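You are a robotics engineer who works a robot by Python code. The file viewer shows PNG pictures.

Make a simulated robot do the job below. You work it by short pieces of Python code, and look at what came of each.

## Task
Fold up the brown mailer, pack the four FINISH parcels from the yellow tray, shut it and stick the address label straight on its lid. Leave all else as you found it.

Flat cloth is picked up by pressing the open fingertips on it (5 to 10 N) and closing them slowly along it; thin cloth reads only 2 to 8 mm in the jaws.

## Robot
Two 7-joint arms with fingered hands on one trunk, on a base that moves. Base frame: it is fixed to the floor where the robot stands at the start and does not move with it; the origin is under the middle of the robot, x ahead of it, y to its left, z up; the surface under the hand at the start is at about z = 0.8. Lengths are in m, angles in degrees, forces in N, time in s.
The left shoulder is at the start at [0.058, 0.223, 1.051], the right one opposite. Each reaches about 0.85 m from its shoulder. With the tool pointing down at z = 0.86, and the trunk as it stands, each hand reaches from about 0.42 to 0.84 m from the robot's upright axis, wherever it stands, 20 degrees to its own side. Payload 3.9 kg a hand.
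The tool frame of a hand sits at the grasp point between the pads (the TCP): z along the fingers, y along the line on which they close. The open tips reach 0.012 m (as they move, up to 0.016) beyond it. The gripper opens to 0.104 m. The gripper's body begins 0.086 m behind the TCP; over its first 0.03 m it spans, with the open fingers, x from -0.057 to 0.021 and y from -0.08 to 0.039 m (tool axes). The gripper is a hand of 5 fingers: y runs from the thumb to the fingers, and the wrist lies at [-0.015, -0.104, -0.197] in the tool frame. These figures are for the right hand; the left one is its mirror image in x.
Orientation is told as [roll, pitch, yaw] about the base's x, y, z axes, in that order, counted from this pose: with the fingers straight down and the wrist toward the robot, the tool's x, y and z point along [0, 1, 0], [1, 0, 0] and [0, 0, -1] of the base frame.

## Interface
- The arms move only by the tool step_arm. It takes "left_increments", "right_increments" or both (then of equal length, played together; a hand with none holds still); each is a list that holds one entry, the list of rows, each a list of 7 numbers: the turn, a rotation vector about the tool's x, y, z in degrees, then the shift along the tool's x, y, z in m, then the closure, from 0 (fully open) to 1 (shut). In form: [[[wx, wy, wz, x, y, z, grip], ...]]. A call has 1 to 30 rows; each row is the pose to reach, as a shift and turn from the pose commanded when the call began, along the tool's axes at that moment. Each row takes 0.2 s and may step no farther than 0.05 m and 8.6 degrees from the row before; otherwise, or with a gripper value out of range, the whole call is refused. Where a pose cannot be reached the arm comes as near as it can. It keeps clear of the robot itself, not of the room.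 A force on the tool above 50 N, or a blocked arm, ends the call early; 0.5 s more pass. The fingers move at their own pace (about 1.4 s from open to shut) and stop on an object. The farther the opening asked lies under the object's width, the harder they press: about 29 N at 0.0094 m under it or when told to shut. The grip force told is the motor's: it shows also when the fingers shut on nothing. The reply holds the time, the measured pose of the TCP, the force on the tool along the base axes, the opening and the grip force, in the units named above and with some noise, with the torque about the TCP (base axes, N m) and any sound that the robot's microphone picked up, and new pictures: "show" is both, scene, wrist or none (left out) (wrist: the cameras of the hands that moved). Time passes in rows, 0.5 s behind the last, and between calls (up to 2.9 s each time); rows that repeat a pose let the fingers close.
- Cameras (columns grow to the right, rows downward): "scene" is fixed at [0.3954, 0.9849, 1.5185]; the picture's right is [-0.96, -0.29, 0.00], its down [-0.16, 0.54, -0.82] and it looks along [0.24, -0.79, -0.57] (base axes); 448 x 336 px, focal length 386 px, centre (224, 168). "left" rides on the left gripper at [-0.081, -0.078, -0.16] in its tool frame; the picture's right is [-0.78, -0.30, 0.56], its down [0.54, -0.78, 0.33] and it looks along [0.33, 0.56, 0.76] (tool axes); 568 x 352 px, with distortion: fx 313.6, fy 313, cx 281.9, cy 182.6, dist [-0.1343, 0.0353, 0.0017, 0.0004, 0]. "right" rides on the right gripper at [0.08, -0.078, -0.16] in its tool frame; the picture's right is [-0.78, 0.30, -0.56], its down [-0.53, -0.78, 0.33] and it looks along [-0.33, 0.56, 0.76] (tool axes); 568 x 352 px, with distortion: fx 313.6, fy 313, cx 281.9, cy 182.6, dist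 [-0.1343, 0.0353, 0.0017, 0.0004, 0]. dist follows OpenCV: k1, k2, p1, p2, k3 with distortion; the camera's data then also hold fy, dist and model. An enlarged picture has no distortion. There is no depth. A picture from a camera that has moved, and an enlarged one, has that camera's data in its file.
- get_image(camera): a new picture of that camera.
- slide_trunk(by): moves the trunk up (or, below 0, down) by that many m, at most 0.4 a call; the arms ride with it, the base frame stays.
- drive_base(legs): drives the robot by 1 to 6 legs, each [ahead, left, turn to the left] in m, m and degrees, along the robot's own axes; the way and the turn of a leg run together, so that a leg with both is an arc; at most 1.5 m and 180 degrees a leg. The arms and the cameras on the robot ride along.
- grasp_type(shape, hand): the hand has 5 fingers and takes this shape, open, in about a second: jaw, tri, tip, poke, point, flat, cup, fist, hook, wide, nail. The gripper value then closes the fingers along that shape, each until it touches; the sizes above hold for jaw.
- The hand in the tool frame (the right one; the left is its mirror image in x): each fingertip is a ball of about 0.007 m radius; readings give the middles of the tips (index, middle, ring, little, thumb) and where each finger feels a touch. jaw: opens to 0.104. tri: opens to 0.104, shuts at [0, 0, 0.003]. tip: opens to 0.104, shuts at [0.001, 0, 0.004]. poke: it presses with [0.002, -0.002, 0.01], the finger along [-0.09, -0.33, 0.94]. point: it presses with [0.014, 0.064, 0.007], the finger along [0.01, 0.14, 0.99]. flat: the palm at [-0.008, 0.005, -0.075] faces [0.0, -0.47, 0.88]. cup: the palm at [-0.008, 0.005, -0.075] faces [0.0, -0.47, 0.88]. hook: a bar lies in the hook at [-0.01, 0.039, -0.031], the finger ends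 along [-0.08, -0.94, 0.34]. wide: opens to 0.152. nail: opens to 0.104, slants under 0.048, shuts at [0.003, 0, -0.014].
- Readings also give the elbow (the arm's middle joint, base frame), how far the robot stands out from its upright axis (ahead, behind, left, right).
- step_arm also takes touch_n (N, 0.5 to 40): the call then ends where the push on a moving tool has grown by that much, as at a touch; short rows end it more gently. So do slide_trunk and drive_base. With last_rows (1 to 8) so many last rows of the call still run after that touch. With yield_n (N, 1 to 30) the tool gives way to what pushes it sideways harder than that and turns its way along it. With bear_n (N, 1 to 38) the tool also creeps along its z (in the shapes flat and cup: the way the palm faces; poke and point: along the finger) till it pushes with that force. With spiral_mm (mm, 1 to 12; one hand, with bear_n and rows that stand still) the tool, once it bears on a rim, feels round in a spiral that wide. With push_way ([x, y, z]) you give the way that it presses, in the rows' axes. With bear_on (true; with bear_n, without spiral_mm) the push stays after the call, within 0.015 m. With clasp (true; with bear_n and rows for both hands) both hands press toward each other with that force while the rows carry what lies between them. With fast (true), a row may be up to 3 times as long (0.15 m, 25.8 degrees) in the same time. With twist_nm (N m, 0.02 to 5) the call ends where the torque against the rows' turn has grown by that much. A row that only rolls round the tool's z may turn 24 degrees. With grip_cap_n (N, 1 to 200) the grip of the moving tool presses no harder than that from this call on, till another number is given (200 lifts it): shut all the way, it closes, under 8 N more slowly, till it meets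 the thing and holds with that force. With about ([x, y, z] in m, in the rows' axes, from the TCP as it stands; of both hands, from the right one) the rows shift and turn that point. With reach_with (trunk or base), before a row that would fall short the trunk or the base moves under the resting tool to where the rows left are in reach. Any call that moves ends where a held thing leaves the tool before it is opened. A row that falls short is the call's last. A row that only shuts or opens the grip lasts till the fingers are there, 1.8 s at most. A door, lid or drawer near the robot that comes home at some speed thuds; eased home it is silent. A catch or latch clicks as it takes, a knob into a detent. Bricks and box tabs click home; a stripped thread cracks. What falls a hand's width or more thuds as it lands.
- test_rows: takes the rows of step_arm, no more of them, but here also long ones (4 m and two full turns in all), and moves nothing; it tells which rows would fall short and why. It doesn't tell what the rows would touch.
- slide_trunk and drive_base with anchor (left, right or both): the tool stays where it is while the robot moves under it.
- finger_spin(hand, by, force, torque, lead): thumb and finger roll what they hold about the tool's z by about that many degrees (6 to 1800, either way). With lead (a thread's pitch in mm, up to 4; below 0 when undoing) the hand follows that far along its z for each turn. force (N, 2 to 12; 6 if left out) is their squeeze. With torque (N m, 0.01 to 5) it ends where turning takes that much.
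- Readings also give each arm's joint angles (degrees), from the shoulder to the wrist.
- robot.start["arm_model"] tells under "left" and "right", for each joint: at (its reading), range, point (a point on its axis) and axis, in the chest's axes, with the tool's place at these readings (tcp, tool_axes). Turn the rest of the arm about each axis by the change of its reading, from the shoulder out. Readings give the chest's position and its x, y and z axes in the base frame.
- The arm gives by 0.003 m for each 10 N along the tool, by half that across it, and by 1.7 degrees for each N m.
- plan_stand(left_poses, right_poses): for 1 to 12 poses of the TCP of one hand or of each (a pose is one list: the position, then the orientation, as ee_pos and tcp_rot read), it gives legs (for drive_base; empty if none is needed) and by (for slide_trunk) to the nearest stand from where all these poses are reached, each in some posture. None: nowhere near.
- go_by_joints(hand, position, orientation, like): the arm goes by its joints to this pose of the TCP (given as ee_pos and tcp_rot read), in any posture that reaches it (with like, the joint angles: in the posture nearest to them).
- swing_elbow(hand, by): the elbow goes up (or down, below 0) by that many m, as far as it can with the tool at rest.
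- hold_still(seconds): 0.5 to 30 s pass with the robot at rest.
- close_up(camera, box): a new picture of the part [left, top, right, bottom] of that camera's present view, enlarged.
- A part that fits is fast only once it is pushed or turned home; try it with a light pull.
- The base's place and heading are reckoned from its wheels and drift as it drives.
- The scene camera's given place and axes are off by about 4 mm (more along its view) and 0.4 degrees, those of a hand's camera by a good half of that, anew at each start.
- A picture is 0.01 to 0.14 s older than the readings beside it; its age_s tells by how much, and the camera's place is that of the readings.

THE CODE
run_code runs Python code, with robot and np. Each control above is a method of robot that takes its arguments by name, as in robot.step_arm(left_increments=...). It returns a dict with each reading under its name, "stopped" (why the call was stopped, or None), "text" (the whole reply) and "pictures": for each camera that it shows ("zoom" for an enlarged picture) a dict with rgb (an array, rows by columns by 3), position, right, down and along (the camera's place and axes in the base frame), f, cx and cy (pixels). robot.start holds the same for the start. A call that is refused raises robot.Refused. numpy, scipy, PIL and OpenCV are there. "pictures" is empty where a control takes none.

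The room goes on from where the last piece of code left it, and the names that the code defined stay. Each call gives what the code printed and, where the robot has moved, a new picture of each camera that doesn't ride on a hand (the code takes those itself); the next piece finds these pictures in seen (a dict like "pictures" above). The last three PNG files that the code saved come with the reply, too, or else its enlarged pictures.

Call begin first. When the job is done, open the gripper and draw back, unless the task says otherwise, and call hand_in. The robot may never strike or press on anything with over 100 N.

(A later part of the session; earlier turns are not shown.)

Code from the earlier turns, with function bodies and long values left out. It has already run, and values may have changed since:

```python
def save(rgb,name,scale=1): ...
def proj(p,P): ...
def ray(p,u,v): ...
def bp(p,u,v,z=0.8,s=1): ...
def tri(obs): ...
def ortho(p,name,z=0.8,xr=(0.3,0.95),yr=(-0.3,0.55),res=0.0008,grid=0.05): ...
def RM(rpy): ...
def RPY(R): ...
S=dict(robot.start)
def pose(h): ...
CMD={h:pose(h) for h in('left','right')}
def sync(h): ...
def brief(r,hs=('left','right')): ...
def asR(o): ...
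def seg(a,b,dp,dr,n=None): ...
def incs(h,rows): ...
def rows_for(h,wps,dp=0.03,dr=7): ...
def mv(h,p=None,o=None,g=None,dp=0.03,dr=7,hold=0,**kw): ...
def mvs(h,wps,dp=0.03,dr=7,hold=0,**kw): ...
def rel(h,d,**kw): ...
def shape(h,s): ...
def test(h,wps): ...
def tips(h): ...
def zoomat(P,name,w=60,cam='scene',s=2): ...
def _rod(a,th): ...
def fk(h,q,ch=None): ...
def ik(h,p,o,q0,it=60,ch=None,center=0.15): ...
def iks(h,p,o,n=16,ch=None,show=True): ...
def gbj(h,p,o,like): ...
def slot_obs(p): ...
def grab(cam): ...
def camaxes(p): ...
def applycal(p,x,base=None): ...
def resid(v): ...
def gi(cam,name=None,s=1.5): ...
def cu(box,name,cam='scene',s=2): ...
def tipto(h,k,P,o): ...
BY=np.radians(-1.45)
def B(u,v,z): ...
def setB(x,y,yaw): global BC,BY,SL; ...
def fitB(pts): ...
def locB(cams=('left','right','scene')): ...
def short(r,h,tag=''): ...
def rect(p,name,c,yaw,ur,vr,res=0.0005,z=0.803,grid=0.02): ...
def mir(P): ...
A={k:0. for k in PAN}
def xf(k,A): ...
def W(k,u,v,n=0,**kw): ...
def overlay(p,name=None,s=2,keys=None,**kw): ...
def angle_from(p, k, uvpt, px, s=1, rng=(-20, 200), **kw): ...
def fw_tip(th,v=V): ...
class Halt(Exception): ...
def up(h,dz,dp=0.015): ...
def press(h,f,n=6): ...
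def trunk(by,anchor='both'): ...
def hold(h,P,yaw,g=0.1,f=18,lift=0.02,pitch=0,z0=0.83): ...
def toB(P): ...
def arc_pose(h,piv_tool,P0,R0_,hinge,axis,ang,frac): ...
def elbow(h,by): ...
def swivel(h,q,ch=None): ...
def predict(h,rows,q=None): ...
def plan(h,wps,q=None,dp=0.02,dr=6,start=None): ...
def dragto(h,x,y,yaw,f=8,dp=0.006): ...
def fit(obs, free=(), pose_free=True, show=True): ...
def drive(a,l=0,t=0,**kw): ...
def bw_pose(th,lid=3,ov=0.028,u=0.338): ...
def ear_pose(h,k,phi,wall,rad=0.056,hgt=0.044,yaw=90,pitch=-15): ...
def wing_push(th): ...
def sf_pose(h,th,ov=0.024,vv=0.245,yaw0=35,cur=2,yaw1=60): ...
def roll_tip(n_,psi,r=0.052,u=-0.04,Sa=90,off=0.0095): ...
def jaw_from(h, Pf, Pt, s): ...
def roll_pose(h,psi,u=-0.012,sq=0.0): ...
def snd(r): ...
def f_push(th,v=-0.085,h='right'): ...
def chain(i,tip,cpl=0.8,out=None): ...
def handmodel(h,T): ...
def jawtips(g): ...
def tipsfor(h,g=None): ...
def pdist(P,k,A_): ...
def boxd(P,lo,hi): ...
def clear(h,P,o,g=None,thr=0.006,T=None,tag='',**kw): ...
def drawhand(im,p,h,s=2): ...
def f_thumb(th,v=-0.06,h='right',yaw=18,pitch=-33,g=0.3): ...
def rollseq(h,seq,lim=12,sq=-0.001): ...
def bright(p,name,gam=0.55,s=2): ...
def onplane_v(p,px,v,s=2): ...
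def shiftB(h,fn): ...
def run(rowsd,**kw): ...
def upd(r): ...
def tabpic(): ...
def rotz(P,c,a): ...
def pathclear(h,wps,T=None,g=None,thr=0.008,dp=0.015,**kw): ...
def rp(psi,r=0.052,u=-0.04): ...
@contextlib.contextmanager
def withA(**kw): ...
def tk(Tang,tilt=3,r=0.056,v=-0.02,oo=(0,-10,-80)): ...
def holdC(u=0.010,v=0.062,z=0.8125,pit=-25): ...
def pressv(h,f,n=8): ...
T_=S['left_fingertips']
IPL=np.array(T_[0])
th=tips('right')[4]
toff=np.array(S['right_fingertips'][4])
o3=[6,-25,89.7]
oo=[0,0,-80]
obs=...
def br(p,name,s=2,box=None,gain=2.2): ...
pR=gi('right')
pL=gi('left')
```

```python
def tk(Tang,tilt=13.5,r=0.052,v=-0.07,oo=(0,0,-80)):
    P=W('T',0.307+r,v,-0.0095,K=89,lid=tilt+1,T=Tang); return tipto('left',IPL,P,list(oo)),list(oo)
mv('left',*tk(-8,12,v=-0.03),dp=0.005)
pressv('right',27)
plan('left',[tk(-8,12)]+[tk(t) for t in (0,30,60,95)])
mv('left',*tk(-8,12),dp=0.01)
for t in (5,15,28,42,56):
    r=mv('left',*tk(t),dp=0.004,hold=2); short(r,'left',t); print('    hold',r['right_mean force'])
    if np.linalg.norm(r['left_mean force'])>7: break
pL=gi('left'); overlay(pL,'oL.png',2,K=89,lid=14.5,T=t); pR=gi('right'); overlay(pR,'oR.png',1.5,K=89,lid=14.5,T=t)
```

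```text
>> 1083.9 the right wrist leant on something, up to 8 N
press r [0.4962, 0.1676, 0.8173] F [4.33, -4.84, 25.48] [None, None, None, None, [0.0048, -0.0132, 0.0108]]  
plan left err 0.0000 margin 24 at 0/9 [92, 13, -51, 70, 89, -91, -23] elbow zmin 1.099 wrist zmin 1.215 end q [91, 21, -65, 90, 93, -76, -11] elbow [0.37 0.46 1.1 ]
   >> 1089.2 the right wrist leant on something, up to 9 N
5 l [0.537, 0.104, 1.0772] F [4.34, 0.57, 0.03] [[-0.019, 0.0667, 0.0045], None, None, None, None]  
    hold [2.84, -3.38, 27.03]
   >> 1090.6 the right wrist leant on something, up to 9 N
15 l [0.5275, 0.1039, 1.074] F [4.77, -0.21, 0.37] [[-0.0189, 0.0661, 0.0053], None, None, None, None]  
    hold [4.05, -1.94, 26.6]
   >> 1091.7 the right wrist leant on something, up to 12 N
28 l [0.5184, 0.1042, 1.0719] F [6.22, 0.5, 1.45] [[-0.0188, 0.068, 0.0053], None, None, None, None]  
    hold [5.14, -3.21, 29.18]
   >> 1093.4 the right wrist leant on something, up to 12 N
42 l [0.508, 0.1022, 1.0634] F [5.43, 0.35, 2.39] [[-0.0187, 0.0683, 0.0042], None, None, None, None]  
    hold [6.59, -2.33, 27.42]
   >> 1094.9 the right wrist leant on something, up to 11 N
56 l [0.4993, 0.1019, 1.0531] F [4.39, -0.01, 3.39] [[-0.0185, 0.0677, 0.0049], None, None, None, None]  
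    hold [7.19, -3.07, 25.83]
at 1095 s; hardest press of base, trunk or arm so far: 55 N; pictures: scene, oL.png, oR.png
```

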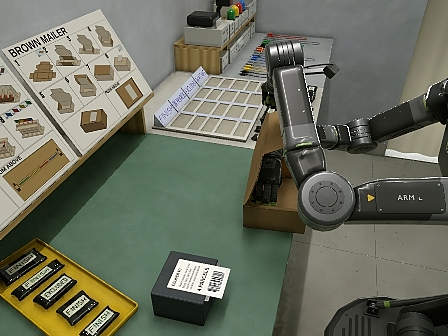

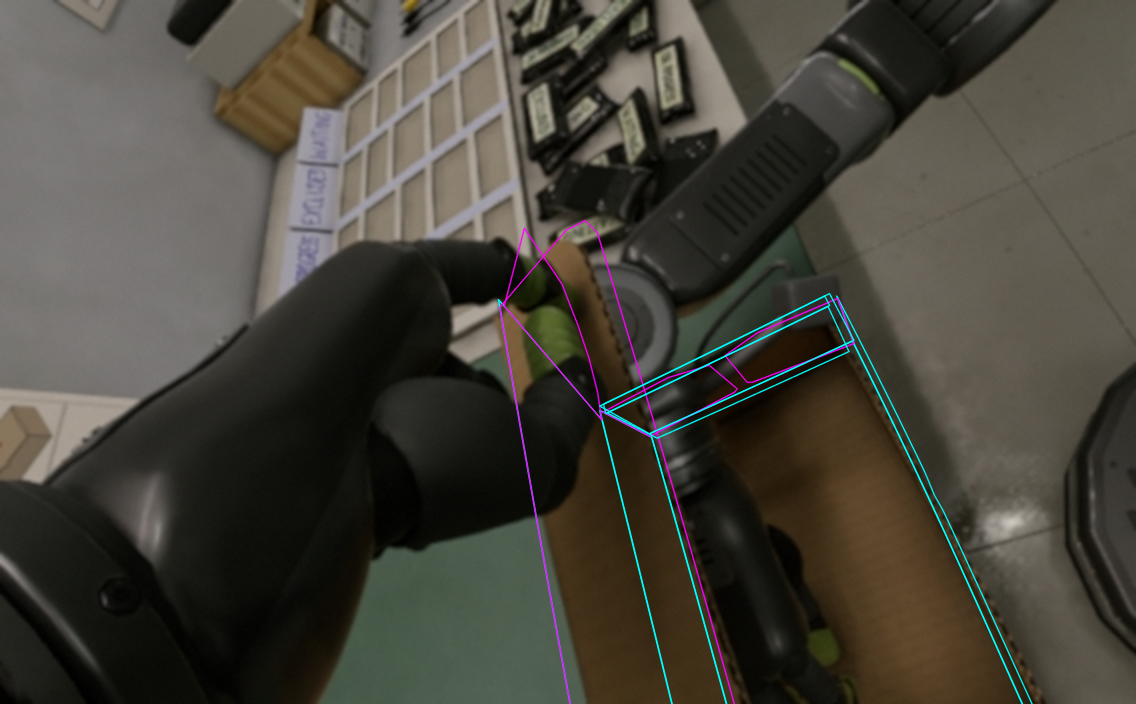

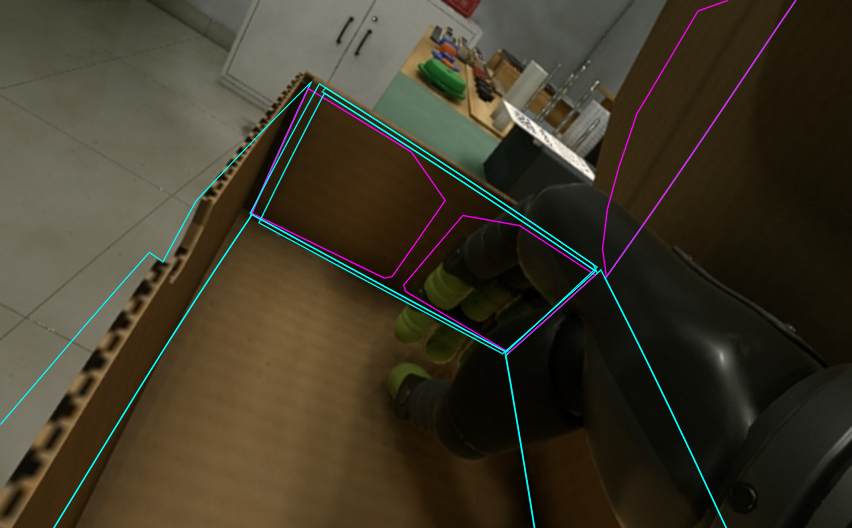

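```python
for t in (70,84,95,103):
    r=mv('left',*tk(t),dp=0.004,hold=2); short(r,'left',t); print('    hold',r['right_mean force'])
    if np.linalg.norm(r['left_mean force'])>8: break
pL=gi('left'); overlay(pL,'oL.png',2,K=89,lid=14.5,T=t)
for t2 in (90,75,60,45):
    r=mv('left',*tk(t2,tilt=10),dp=0.004,hold=2); short(r,'left',t2)
mv('left',CMD['left'][0]+[0,0,0.04],dp=0.01)
mv('left',[0.46,0.30,1.06],[0,-15,-80])
pL=gi('left','L.png',2); pR=gi('right'); br(pR,'R.png')
```

```text
>> 1096.3 the right wrist leant on something, up to 8 N
70 l [0.4926, 0.1022, 1.043] F [2.59, 0.41, 3.44] [[-0.0176, 0.0666, 0.0054], None, None, None, None]  
    hold [7.28, -3.74, 25.39]
   >> 1098.0 the right wrist leant on something, up to 7 N
84 l [0.4902, 0.0996, 1.0288] F [0.92, 0.14, 3.9] [[-0.0153, 0.0621, 0.0051], None, None, None, None]  
    hold [6.0, -2.46, 25.21]
   >> 1099.1 the right wrist leant on something, up to 4 N
95 l [0.4915, 0.1011, 1.0216] F [0.45, 0.8, 4.62] [[-0.0107, 0.0666, 0.0045], None, None, None, None]  
    hold [5.63, -1.71, 28.47]
   >> 1100.1 the right wrist leant on something, up to 4 N
103 l [0.4919, 0.1012, 1.0141] F [0.52, 0.64, 4.49] [[-0.0103, 0.068, 0.0045], None, None, None, None]  
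    hold [4.92, -0.56, 27.91]
90 l [0.4999, 0.1026, 1.0271] F [-0.53, -0.74, 2.29] [[-0.0133, 0.0644, 0.0054], None, None, None, None]  
75 l [0.5018, 0.102, 1.0404] F [-0.38, -0.03, 1.37] [[-0.0163, 0.0654, 0.005], None, None, None, None]  
60 l [0.5056, 0.1028, 1.0531] F [0.62, 0.2, 0.31] None  
45 l [0.5179, 0.1014, 1.0635] F [0.21, 0.39, -0.31] None
at 1110 s; hardest press of base, trunk or arm so far: 55 N; pictures: scene, oL.png, L.png, R.png
```

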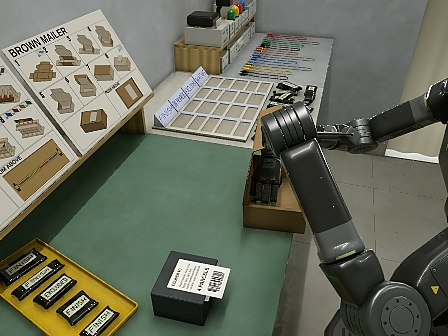

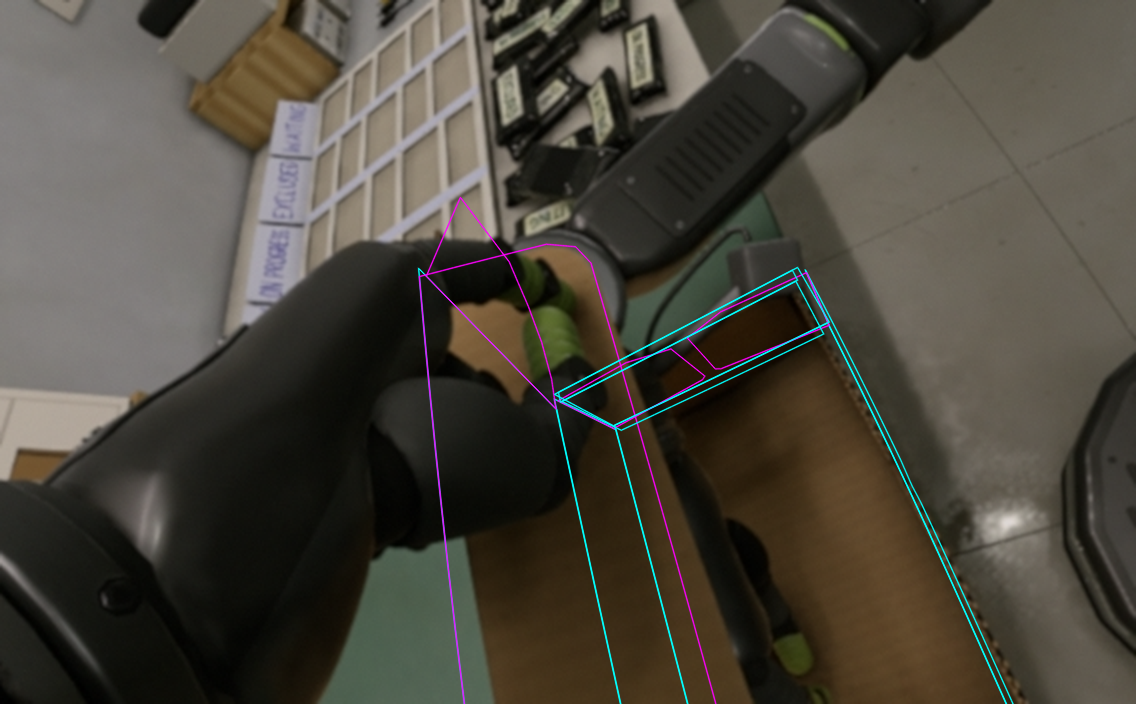

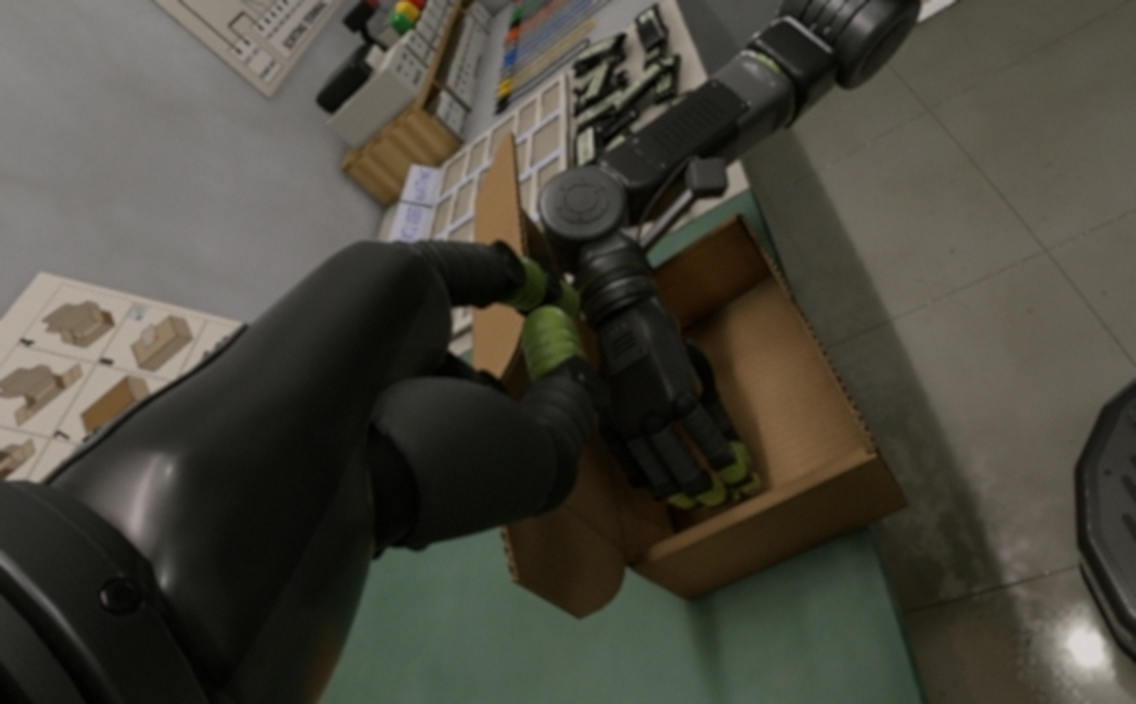

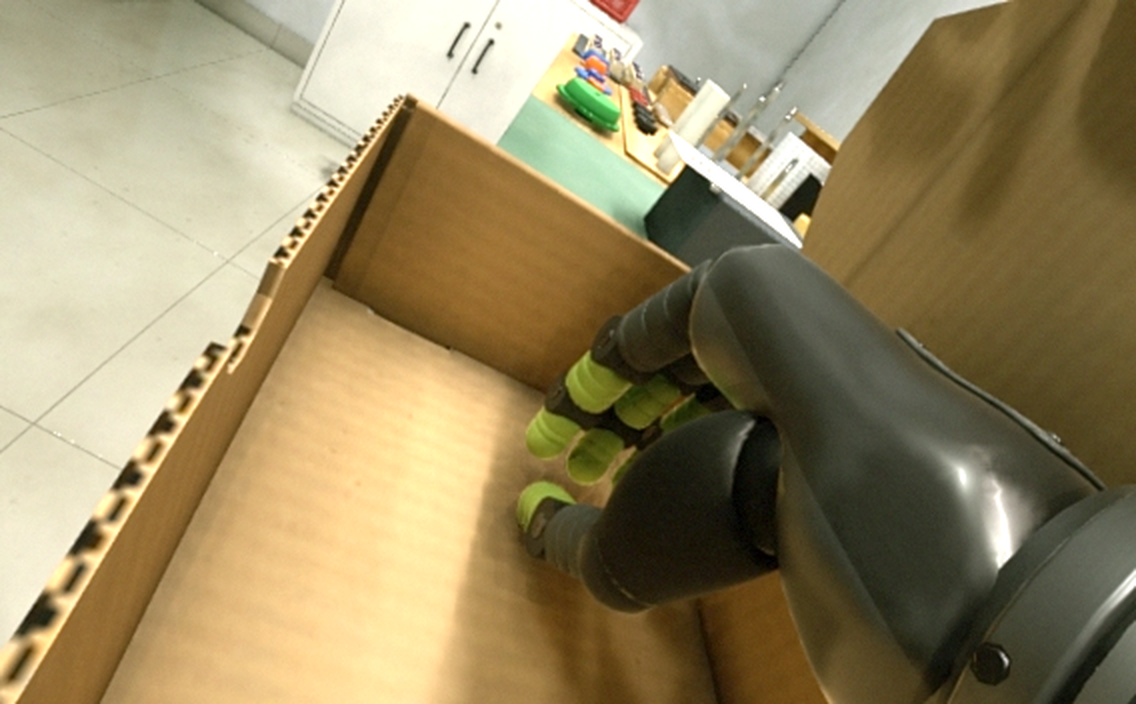

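```python
obs=[(pL,2,'F',(-0.152,-0.121,-0.0015),(741,215)),(pL,2,'F',(-0.152,0.121,-0.0015),(876,452)),(pL,2,'base',(-0.081,0.127,-0.003),(905,503)),(pL,2,'base',(0.081,0.127,-0.003),(693,600)),(pR,2,'F',(-0.152,0.121,-0.0015),(405,96)),(pR,2,'base',((-0.079,-0.1),(-0.079,0.1)),(103,700)),
(pR,2,'wL',(0.279,0.176),(935,19)),(pL,2,'wL',(0.279,0.176),(517,583)),(pL,2,'wL',(0.222,0.176),(580,617)),(pL,2,'T',((0.375,-0.09,-0.0015),(0.375,0.09,-0.0015)),(520,200))]
A.update(K=89,lid=12,T=60)
fit(obs,free=('F','lid','T','wL'))
overlay(pL,'oL.png',2)
def wing_pose(h,w,tilt,s=0.085,d=0.052,yaw=None,pitch=-20):
    sg=1 if h=='left' else -1; k='wL' if sg>0 else 'wR'
    P=W(k,0.153+s,sg*(0.1125+d),-0.0095,**{k:w,'K':89,'lid':tilt+1})
    yaw=np.interp(w,[20,90],[90,70]) if yaw is None else yaw
    oo=[0,pitch,-sg*yaw+np.degrees(BY)]
    return tipto(h,0,P,oo),oo
for w_ in (-15,0,30,60,90,110):
    P_,o_2=wing_pose('left',w_,13)
    with withA(lid=14,wL=max(w_,0)): clear('left',P_,o_2,T=T_,thr=0.012,tag=w_)
plan('left',[wing_pose('left',w_,13) for w_ in (-15,0,30,60,90,110)]);
```

```text
fit B [0.4939 0.1103] 7.15 {'F': np.float64(89.5), 'lid': np.float64(6.3), 'T': np.float64(62.2), 'wL': np.float64(-0.3)} res mm [2.7 3.3 5.7 5.9 2.3 1.3 3.6 4.1 1.  0. ]
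-15 clear
0 idx2-wL 0, idx1-wL 5
30 idx2-wL 0, idx1-wL 7
60 idx2-wL 1, idx1-wL 8
90 idx2-wL 1, idx1-wL 6
110 idx2-wL 0, idx1-wL 5
plan left err 0.0000 margin 29 at 16/17 [48, 54, -37, 115, 87, -56, -19] elbow zmin 0.977 wrist zmin 1.075 end q [48, 54, -37, 115, 87, -56, -19] elbow [0.2  0.62 0.98]
at 1110 s; hardest press of base, trunk or arm so far: 55 N; pictures: oL.png
```

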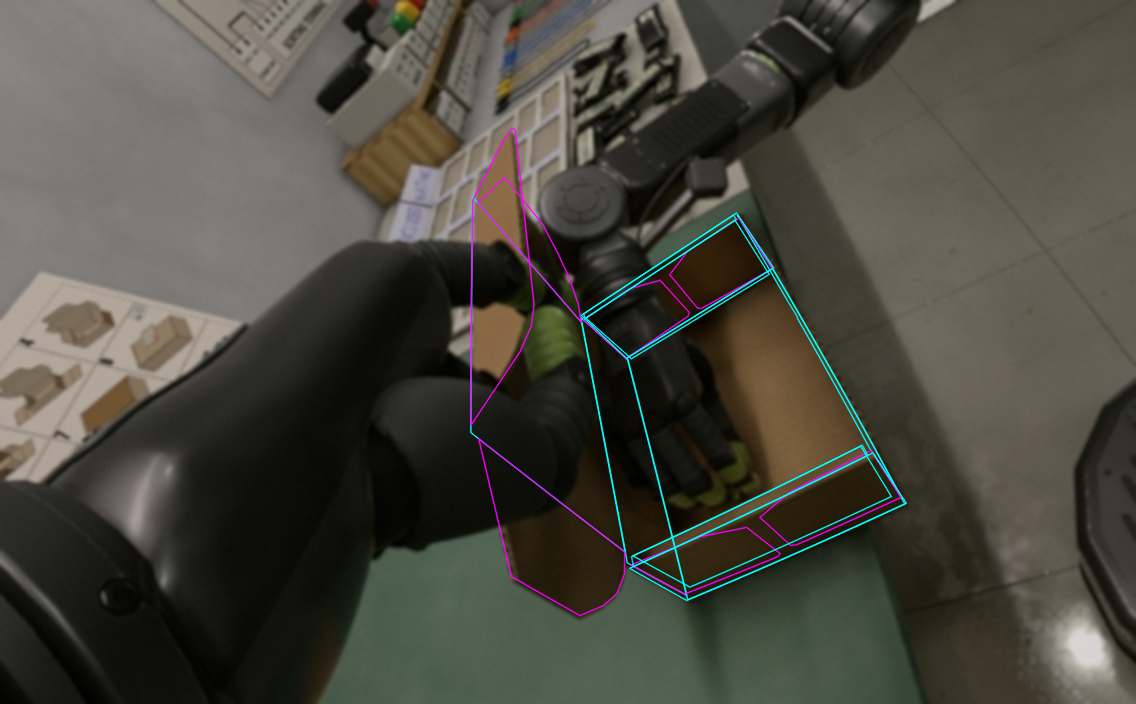

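```python
sync('right'); th=tips('right')[4]; toff=np.array(S['right_fingertips'][4]); o3=[6,-25,96]
mv('right',tipto('right',toff,th+[0,0,0.0],o3),o3,dp=0.004,dr=2,soft=True)
pressv('right',26)
o_=[0,-20,-83]
wps=[(tipto('left',0,B(0.03,0.215,0.99),o_),o_),(tipto('left',0,B(0.095,0.215,0.97),o_),o_),wing_pose('left',-15,4)]
pathclear('left',wps,T=T_); mvs('left',wps,dp=0.015)
for w_,tl in ((0,6),(5,8),(15,8),(30,8),(45,8)):
    r=mv('left',*wing_pose('left',w_,tl),dp=0.004,dr=3,hold=2); short(r,'left',w_); print('    hold',r['right_mean force'])
    if np.linalg.norm(r['left_mean force'])>8: break
pL=gi('left'); overlay(pL,'oL.png',2,lid=9,wL=w_); pR=gi('right'); overlay(pR,'oR.png',2,lid=9,wL=w_)
```

```text
press r [0.4956, 0.1702, 0.8184] F [4.41, -1.15, 26.56] [None, None, None, None, [0.0031, -0.0138, 0.012]]  
path: clear
0 l [0.5601, 0.3432, 0.9409] F [1.88, -0.15, -0.15] [[-0.0186, 0.064, 0.0009], None, None, None, None]  
    hold [3.94, -0.65, 26.16]
5 l [0.5519, 0.3428, 0.9405] F [2.56, 0.4, 0.04] [[-0.018, 0.0685, 0.0037], None, None, None, None]  
    hold [4.23, -1.46, 25.84]
15 l [0.5418, 0.3426, 0.9378] F [2.6, 0.51, 0.32] [[-0.0196, 0.0686, 0.0049], None, None, None, None]  
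    hold [4.42, -1.14, 25.39]
30 l [0.5262, 0.336, 0.9394] F [2.39, 1.18, 0.02] [[-0.0189, 0.0669, 0.0062], None, None, None, None]  
    hold [4.9, -2.57, 26.01]
45 l [0.5112, 0.3293, 0.9367] F [1.46, 1.53, -0.46] [[-0.0188, 0.0691, 0.0049], None, None, None, None]  
    hold [4.05, -0.89, 26.46]
at 1124 s; hardest press of base, trunk or arm so far: 55 N; pictures: scene, oL.png, oR.png
```

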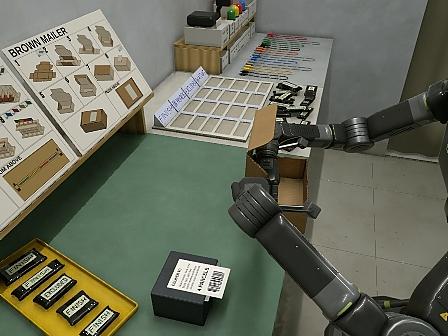

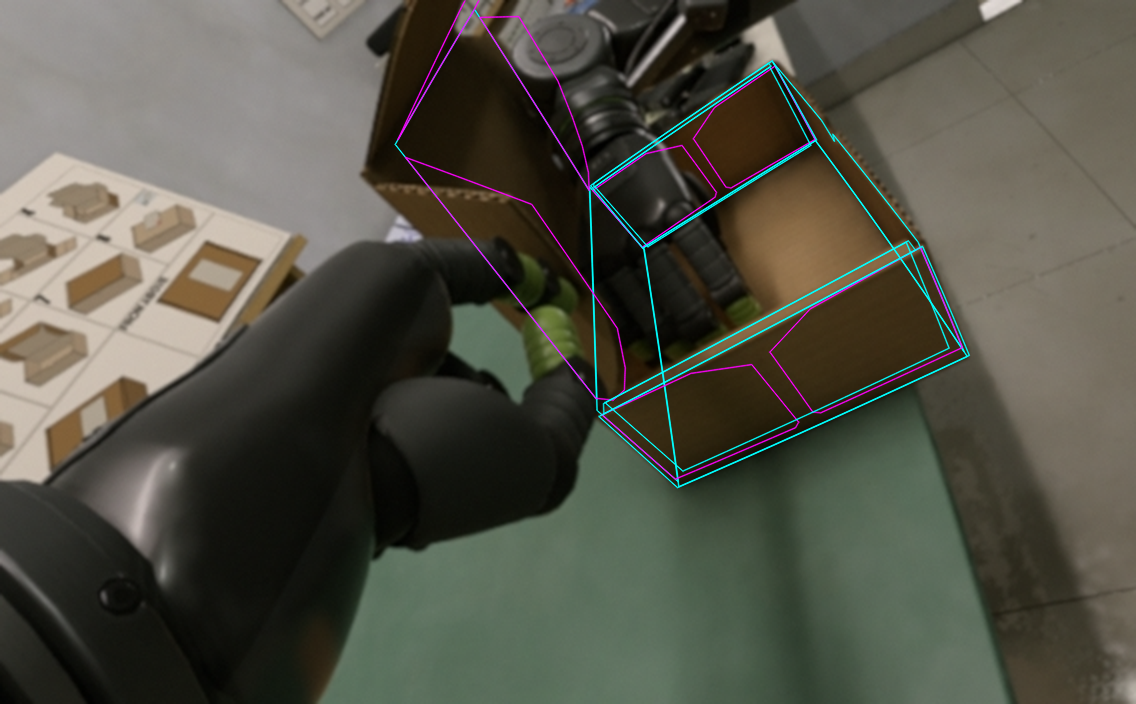

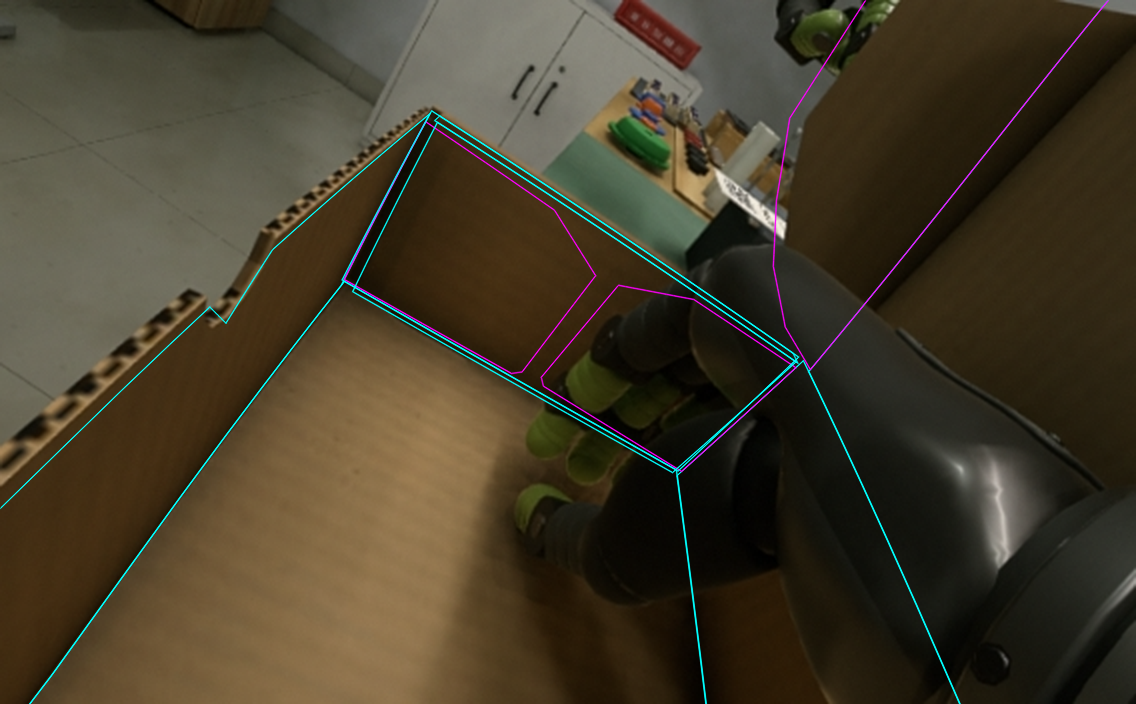

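```python
fit([(pL,2,'lid',(0.307,0.1125,-0.002),(362,175)),(pR,2,'lid',((0.16,0.1125),(0.30,0.1125)),(1000,185)),(pL,2,'wL',(0.279,0.176),(510,200))],free=('lid','wL'),pose_free=False)
tl=A['lid']-1
for w_ in (60,72,85,97):
    r=mv('left',*wing_pose('left',w_,tl),dp=0.004,dr=3,hold=2); short(r,'left',w_); print('    hold',r['right_mean force'])
    if np.linalg.norm(r['left_mean force'])>8: break
pL=gi('left'); overlay(pL,'oL.png',2,wL=w_); pR=gi('right'); overlay(pR,'oR.png',2,wL=w_)
```

```text
fit B [0.4939 0.1103] 7.15 {'lid': np.float64(2.8), 'wL': np.float64(52.8)} res mm [2.  2.3 3. ]
60 l [0.5047, 0.3217, 0.9392] F [0.04, 1.7, -0.37] [[-0.0188, 0.0673, 0.0051], None, None, None, None]  
    hold [3.99, 0.03, 24.79]
72 l [0.4966, 0.3116, 0.9389] F [0.62, 1.56, -0.06] [[-0.0192, 0.0681, 0.0054], None, None, None, None]  
    hold [4.49, -2.18, 24.44]
85 l [0.4905, 0.2998, 0.9392] F [0.51, 1.66, 0.38] [[-0.0191, 0.0673, 0.0059], None, None, None, None]  
    hold [5.34, -3.06, 24.76]
97 l [0.4886, 0.2848, 0.9392] F [0.52, 1.52, 0.06] [[-0.019, 0.0689, 0.005], None, None, None, None]  
    hold [5.11, -3.97, 24.2]
at 1131 s; hardest press of base, trunk or arm so far: 55 N; pictures: scene, oL.png, oR.png
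```

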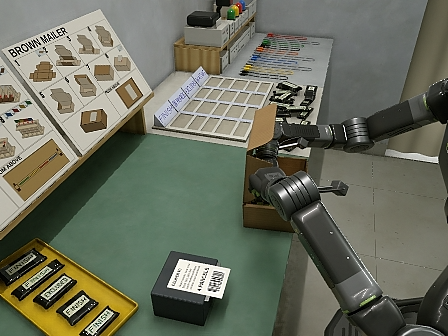

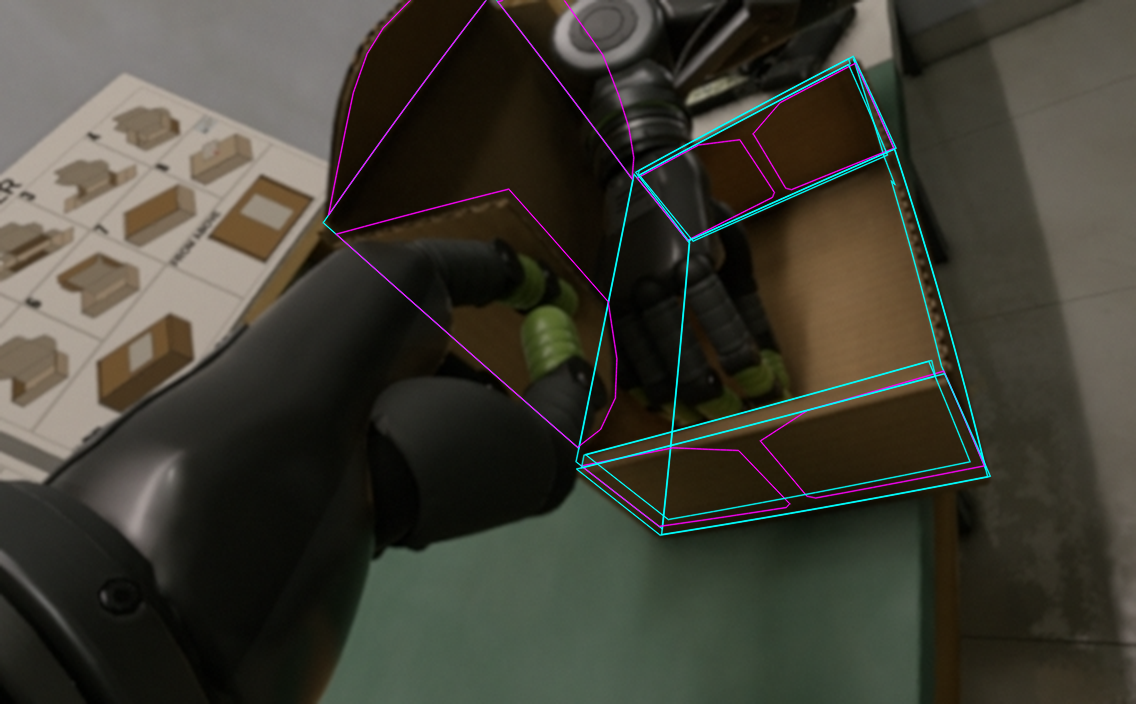

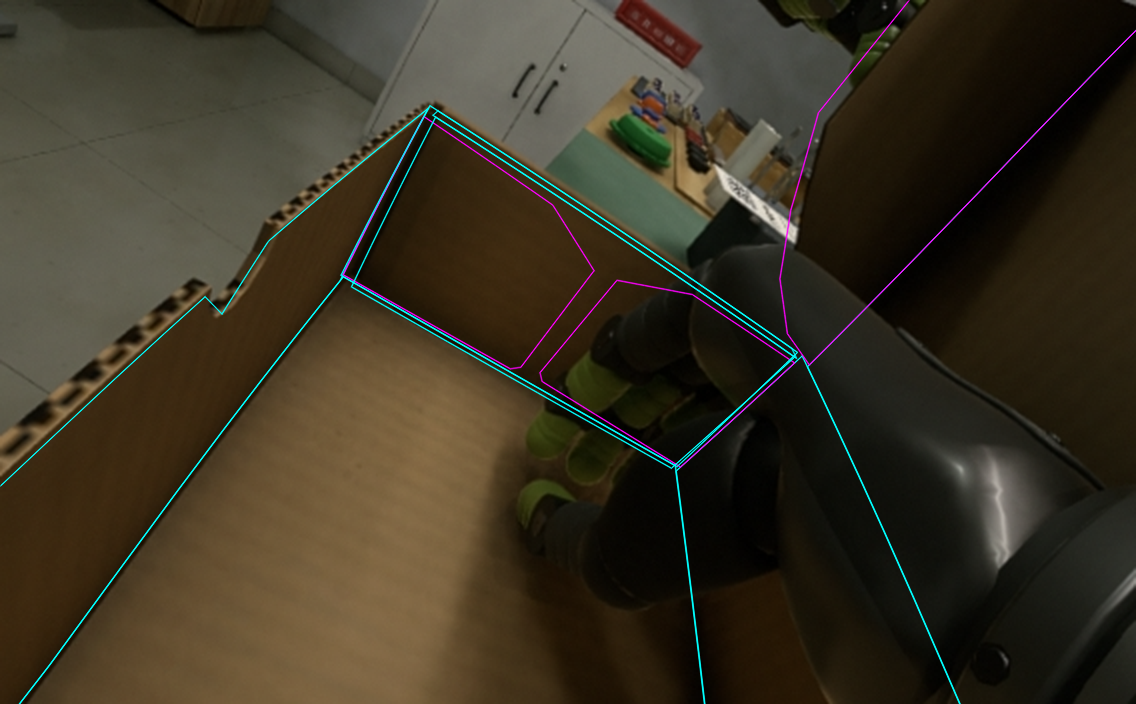

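```python
mvs('left',[wing_pose('left',w_,tl) for w_ in (80,60,45)],dp=0.008)
mv('left',CMD['left'][0]+[-0.04,0.04,0.03])
shape('left','jaw')
A.update(wL=60,T=62,lid=5,wR=0)
yb=np.degrees(BY)
wps=[(pose('right')[0]+[0,0,0.015],None,0.9),(B(-0.015,0.03,0.845),[0,-25,yb+75],0.9),(B(-0.03,-0.02,0.92),[0,-25,yb+72],0.9),(B(-0.05,-0.20,0.96),[0,-20,yb+72],0.9)]
pathclear('right',wps,thr=0.01); plan('right',wps)
pL=gi('left'); overlay(pL,'oL.png',2)
```

```text
path: wrist-wR -23@[0.497, 0.171, 0.834], wrist-lid -23@[0.497, 0.171, 0.834], palm-lid -4@[0.497, 0.171, 0.834], lit0-lid 0@[0.497, 0.171, 0.834], thb2-base 7@[0.496, 0.171, 0.826], lit1-lid 8@[0.497, 0.171, 0.834], thb2-table 10@[0.496, 0.171, 0.826]
plan right err 0.0000 margin 35 at 18/19 [48, 55, -24, 98, 112, -80, -50] elbow zmin 0.892 wrist zmin 0.966 end q [48, 55, -24, 98, 112, -80, -50] elbow [ 0.19 -0.35  0.99]
at 1136 s; hardest press of base, trunk or arm so far: 55 N; pictures: scene, oL.png
```

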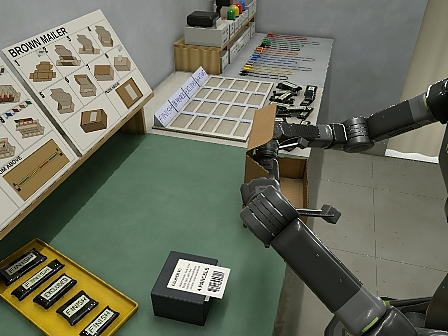

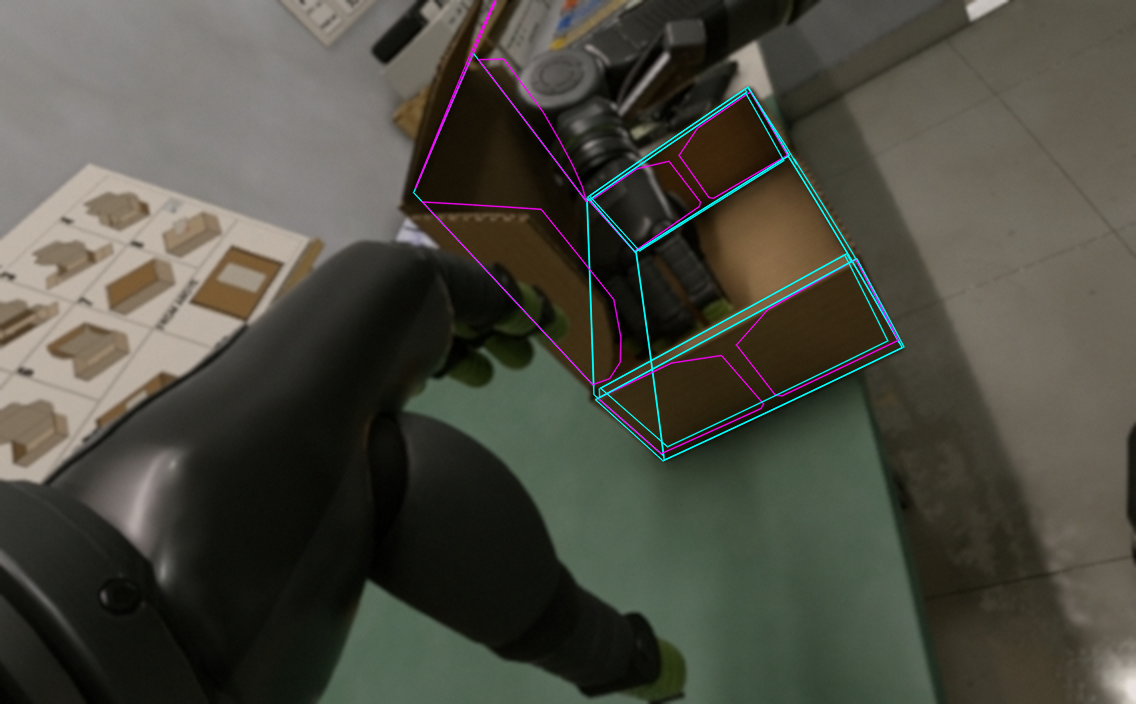

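```python
sync('right'); th=tips('right')[4]; toff=np.array(S['right_fingertips'][4]); o3=[0,-25,88]
mv('right',tipto('right',toff,th+[0,0,0.0],o3),o3,dp=0.004,dr=2,soft=True)
up('right',0.018,0.006)
mvs('right',wps[1:],dp=0.015,dr=4)
shape('right','point'); upd(robot.hold_still(seconds=1.0))
print(S['right_fingertips'],S['right_joint angles'],S['right_elbow'])
pL=gi('left','L.png',2); pR=gi('right','R.png',2)
```

```text
[[0.0143, 0.0632, -0.0005], [-0.0094, -0.007, -0.0565], [-0.0238, -0.0101, -0.0627], [-0.037, -0.0099, -0.0664], [0.0182, 0.0309, -0.0276]] [43.9, 51.9, -18.1, 98.9, 108.1, -83.7, -49.0] [0.1931, -0.3345, 0.9653]
at 1150 s; hardest press of base, trunk or arm so far: 55 N; pictures: scene, L.png, R.png
```

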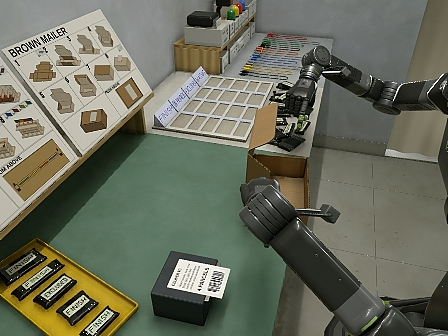

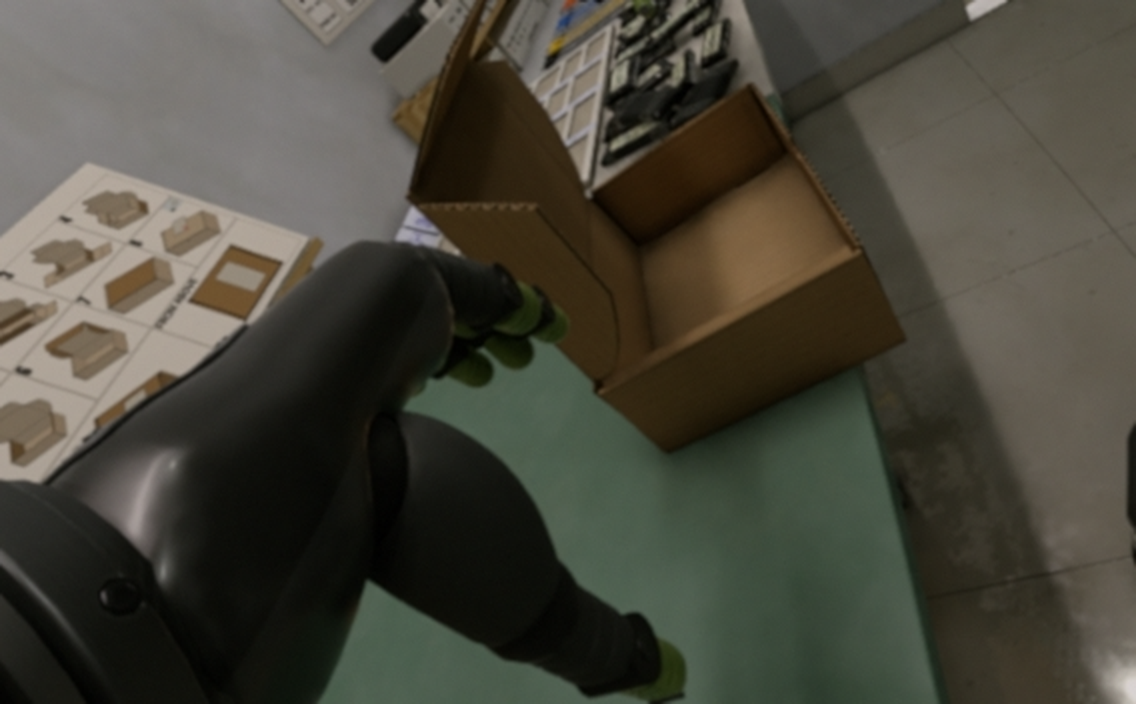

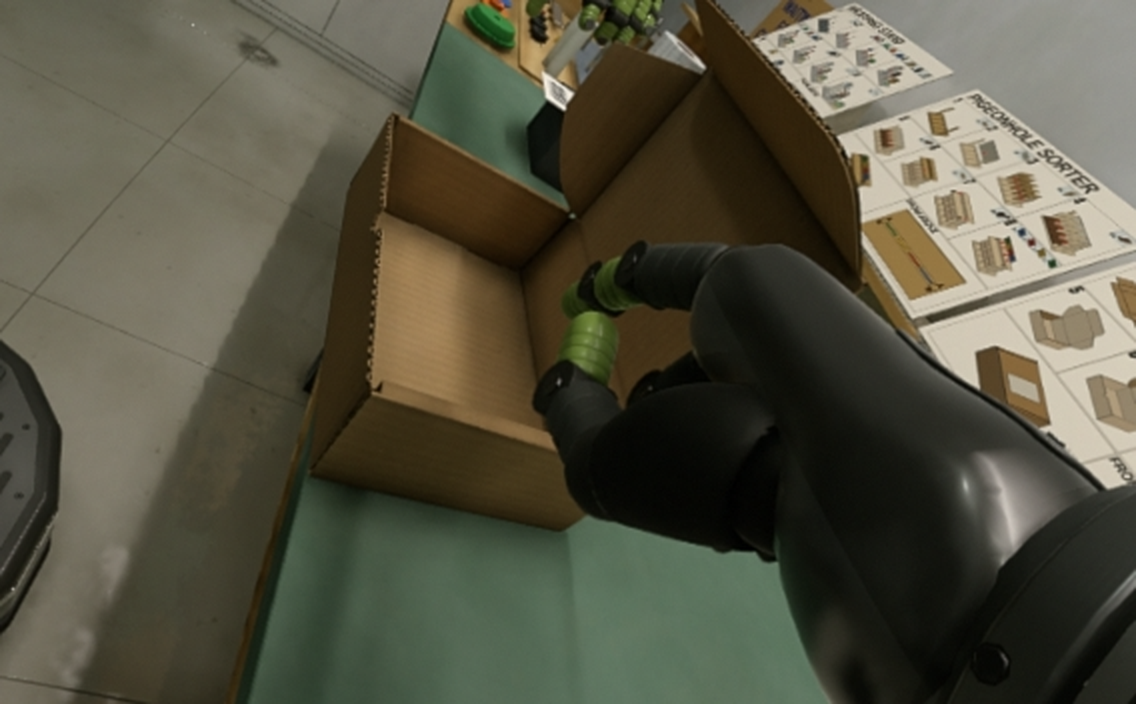

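```python
obs=[(pL,2,'F',(-0.152,-0.122,-0.0015),(752,85)),(pL,2,'F',(-0.152,0.122,-0.0015),(861,250)),(pL,2,'base',(-0.081,0.127,-0.003),(905,341)),(pL,2,'base',(0.081,0.127,-0.003),(668,452)),(pL,2,'lid',(0.307,0.1125,-0.002),(411,197)),(pL,2,'wL',(0.279,0.176),(537,205)),
(pR,2,'F',(-0.152,-0.122,-0.0015),(373,391)),(pR,2,'F',(-0.152,0.122,-0.0015),(393,115)),(pR,2,'base',(-0.081,-0.127,-0.003),(312,475)),(pR,2,'base',(0.081,-0.127,-0.003),(561,531)),(pR,2,'wL',(0.279,0.176),(613,43)),(pR,2,'T',((0.375,-0.09,-0.0015),(0.375,0.09,-0.0015)),(790,85)),(pL,2,'wR',(0.279,-0.176),(505,62))]
fit(obs,free=('F','lid','T','wL','wR'))
overlay(pR,'oR.png',2)
yb=np.degrees(BY)
Ph=B(-0.008,-0.01,0.8135); oh=[0,0,yb-55]
clear('left',Ph,oh,0.2,thr=0.015)
wpsL=[([0.42,0.28,0.96],[0,-10,yb-60],0.2),(Ph+[-0.01,0,0.10],oh,0.2),(Ph+[0,0,0.015],oh,0.2)]
pathclear('left',wpsL,thr=0.01); plan('left',wpsL)
TR_=S['right_fingertips']; o_=[0,-20,yb+90]
wpsR=[(tipto('right',0,B(0.03,-0.215,0.98),o_),o_),(tipto('right',0,B(0.10,-0.215,0.96),o_),o_),wing_pose('right',-15,3,s=0.075)]
pathclear('right',wpsR,T=TR_); plan('right',wpsR+[wing_pose('right',w_,8,s=0.075) for w_ in (0,30,60,95)]);
```

```text
fit B [0.4935 0.1076] 7.18 {'F': np.float64(89.1), 'lid': np.float64(3.3), 'T': np.float64(59.5), 'wL': np.float64(61.6), 'wR': np.float64(1.1)} res mm [1.9 1.5 5.2 7.7 2.8 1.3 0.9 1.5 6.4 5.1 5.7 0.  4.5]
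 idx2-base -1, mid2-base -1, thb2-base -0, idx2-table 2, mid2-table 2, rng2-base 2, thb2-table 3, rng2-table 5
path: lit2-wL 1@[0.428, 0.254, 0.953], lit1-wL 2@[0.432, 0.241, 0.95], lit0-wL 7@[0.436, 0.228, 0.947]
plan left err 0.0000 margin 13 at 5/21 [53, 56, -34, 131, 76, -71, 9] elbow zmin 0.983 wrist zmin 1.026 end q [70, 23, -75, 103, 50, -66, 30] elbow [0.33 0.47 0.99]
path: clear
plan right err 0.0415 margin 0 at 8/22 [94, 22, -50, 2, 104, -113, -107] elbow zmin 0.973 wrist zmin 1.070 end q [55, 49, -36, 88, 108, -74, -54] elbow [ 0.23 -0.32  0.98]
at 1150 s; hardest press of base, trunk or arm so far: 55 N; pictures: oR.png
```

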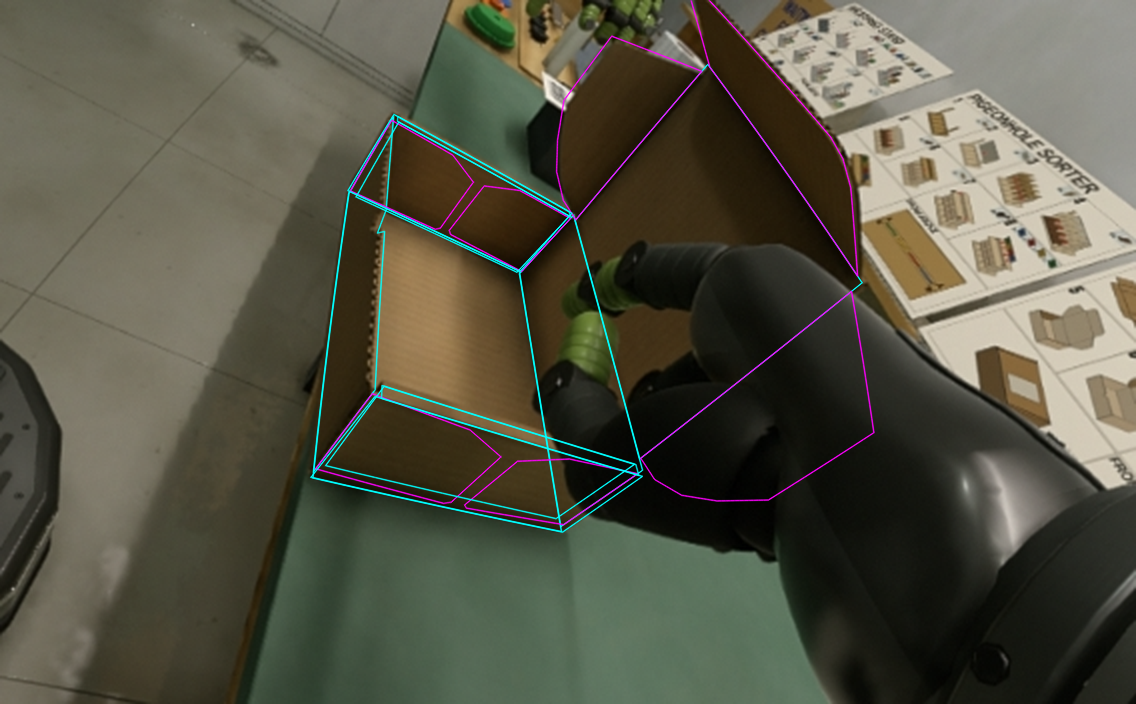

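```python
wpsL=[([0.415,0.28,0.96],[0,-10,yb-70],0.2),(B(-0.065,0.07,0.93),[0,-5,yb-65],0.2),(Ph+[-0.01,0,0.09],oh,0.2),(Ph+[0,0,0.015],oh,0.2)]
pathclear('left',wpsL,thr=0.01); o=plan('left',wpsL)
q,e,m=ik('left',Ph-[0.06,0,0],oh,o[-1][0]); print(q.round(),m,fk('left',q)[2][3]+[0.06,0,0])
mvs('left',wpsL,dp=0.02)
hold('left',Ph,oh[2],0.2,24)
shiftB('left',lambda: drive(0.06,-0.02,0,anchor='both'))
wpsR=[(tipto('right',0,B(0.03,-0.215,0.98),o_),o_),(tipto('right',0,B(0.10,-0.215,0.96),o_),o_),wing_pose('right',-15,3,s=0.075)]
pathclear('right',wpsR,T=TR_); plan('right',wpsR+[wing_pose('right',w_,8,s=0.075) for w_ in (0,30,60,95)]);
```

```text
path: clear
plan left err 0.0000 margin 16 at 7/21 [57, 50, -41, 128, 78, -73, 4] elbow zmin 0.982 wrist zmin 1.026 end q [69, 23, -74, 103, 50, -67, 30] elbow [0.33 0.47 0.98]
[ 68.  25. -80. 114.  43. -69.  40.] 29.974827680491103 [0.38561209 0.48246295 0.97760366]
press l [0.4865, 0.0963, 0.8137] F [-0.4, 1.44, 19.89] [None, [0.0082, 0.0496, 0.0122], None, None, [-0.0039, -0.0565, 0.0093]]  
drive None [0.0753, 0.1208, -0.5] [0.3441, 0.455, 0.906] [0.2058, -0.3757, 0.9655]
B shifted [ 0.0018 -0.001  -0.0016]
path: clear
plan right err 0.0000 margin 10 at 10/22 [80, 33, -47, 37, 113, -105, -89] elbow zmin 0.966 wrist zmin 1.070 end q [52, 58, -40, 103, 112, -64, -49] elbow [ 0.25 -0.38  1.  ]
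at 1166 s; hardest press of base, trunk or arm so far: 55 N; pictures: scene
```

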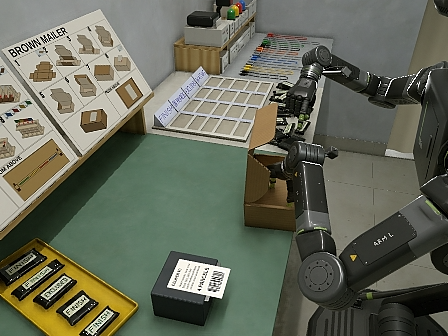

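```python
o_=[0,-18,yb+83]
wp=lambda w_,tl: wing_pose('right',w_,tl,s=0.075,d=0.05,yaw=np.interp(w_,[20,90],[83,68]),pitch=-18)
wpsR=[(tipto('right',0,B(0.03,-0.215,0.98),o_),o_),(tipto('right',0,B(0.10,-0.21,0.96),o_),o_),wp(-15,2)]
pathclear('right',wpsR,T=TR_); plan('right',wpsR+[wp(w_,8) for w_ in (0,30,60,95)])
mvs('right',wpsR,dp=0.015)
for w_,tl in ((0,4),(6,7),(15,8),(30,8),(45,8)):
    r=mv('right',*wp(w_,tl),dp=0.004,dr=3,hold=2); short(r,'right',w_); print('    hold',r['left_mean force'])
    if np.linalg.norm(r['right_mean force'])>8: break
pR=gi('right'); overlay(pR,'oR.png',2,lid=9,wR=w_); pL=gi('left'); overlay(pL,'oL.png',2,lid=9,wR=w_)
```

```text
path: clear
plan right err 0.0000 margin 18 at 10/22 [73, 39, -42, 53, 111, -97, -77] elbow zmin 0.967 wrist zmin 1.078 end q [52, 58, -39, 105, 108, -65, -44] elbow [ 0.25 -0.38  1.  ]
0 r [0.6141, -0.1052, 0.9332] F [0.27, 0.05, -0.28] None  
    hold [-4.73, 3.94, 25.52]
6 r [0.6047, -0.1051, 0.9294] F [0.48, 0.19, 0.15] None  
    hold [-4.77, 3.66, 23.95]
15 r [0.5961, -0.1047, 0.9283] F [1.14, -0.34, -0.27] [[0.0201, 0.064, -0.0003], None, None, None, None]  
    hold [-4.73, 3.74, 24.65]
30 r [0.5811, -0.104, 0.927] F [1.5, -0.66, -0.65] [[0.019, 0.0654, 0.004], None, None, None, None]  
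    hold [-4.61, 3.88, 24.88]
45 r [0.566, -0.1009, 0.9243] F [2.17, -1.37, -0.34] [[0.0184, 0.0689, 0.0051], None, None, None, None]  
    hold [-5.22, 5.04, 25.74]
at 1180 s; hardest press of base, trunk or arm so far: 55 N; pictures: scene, oR.png, oL.png
```

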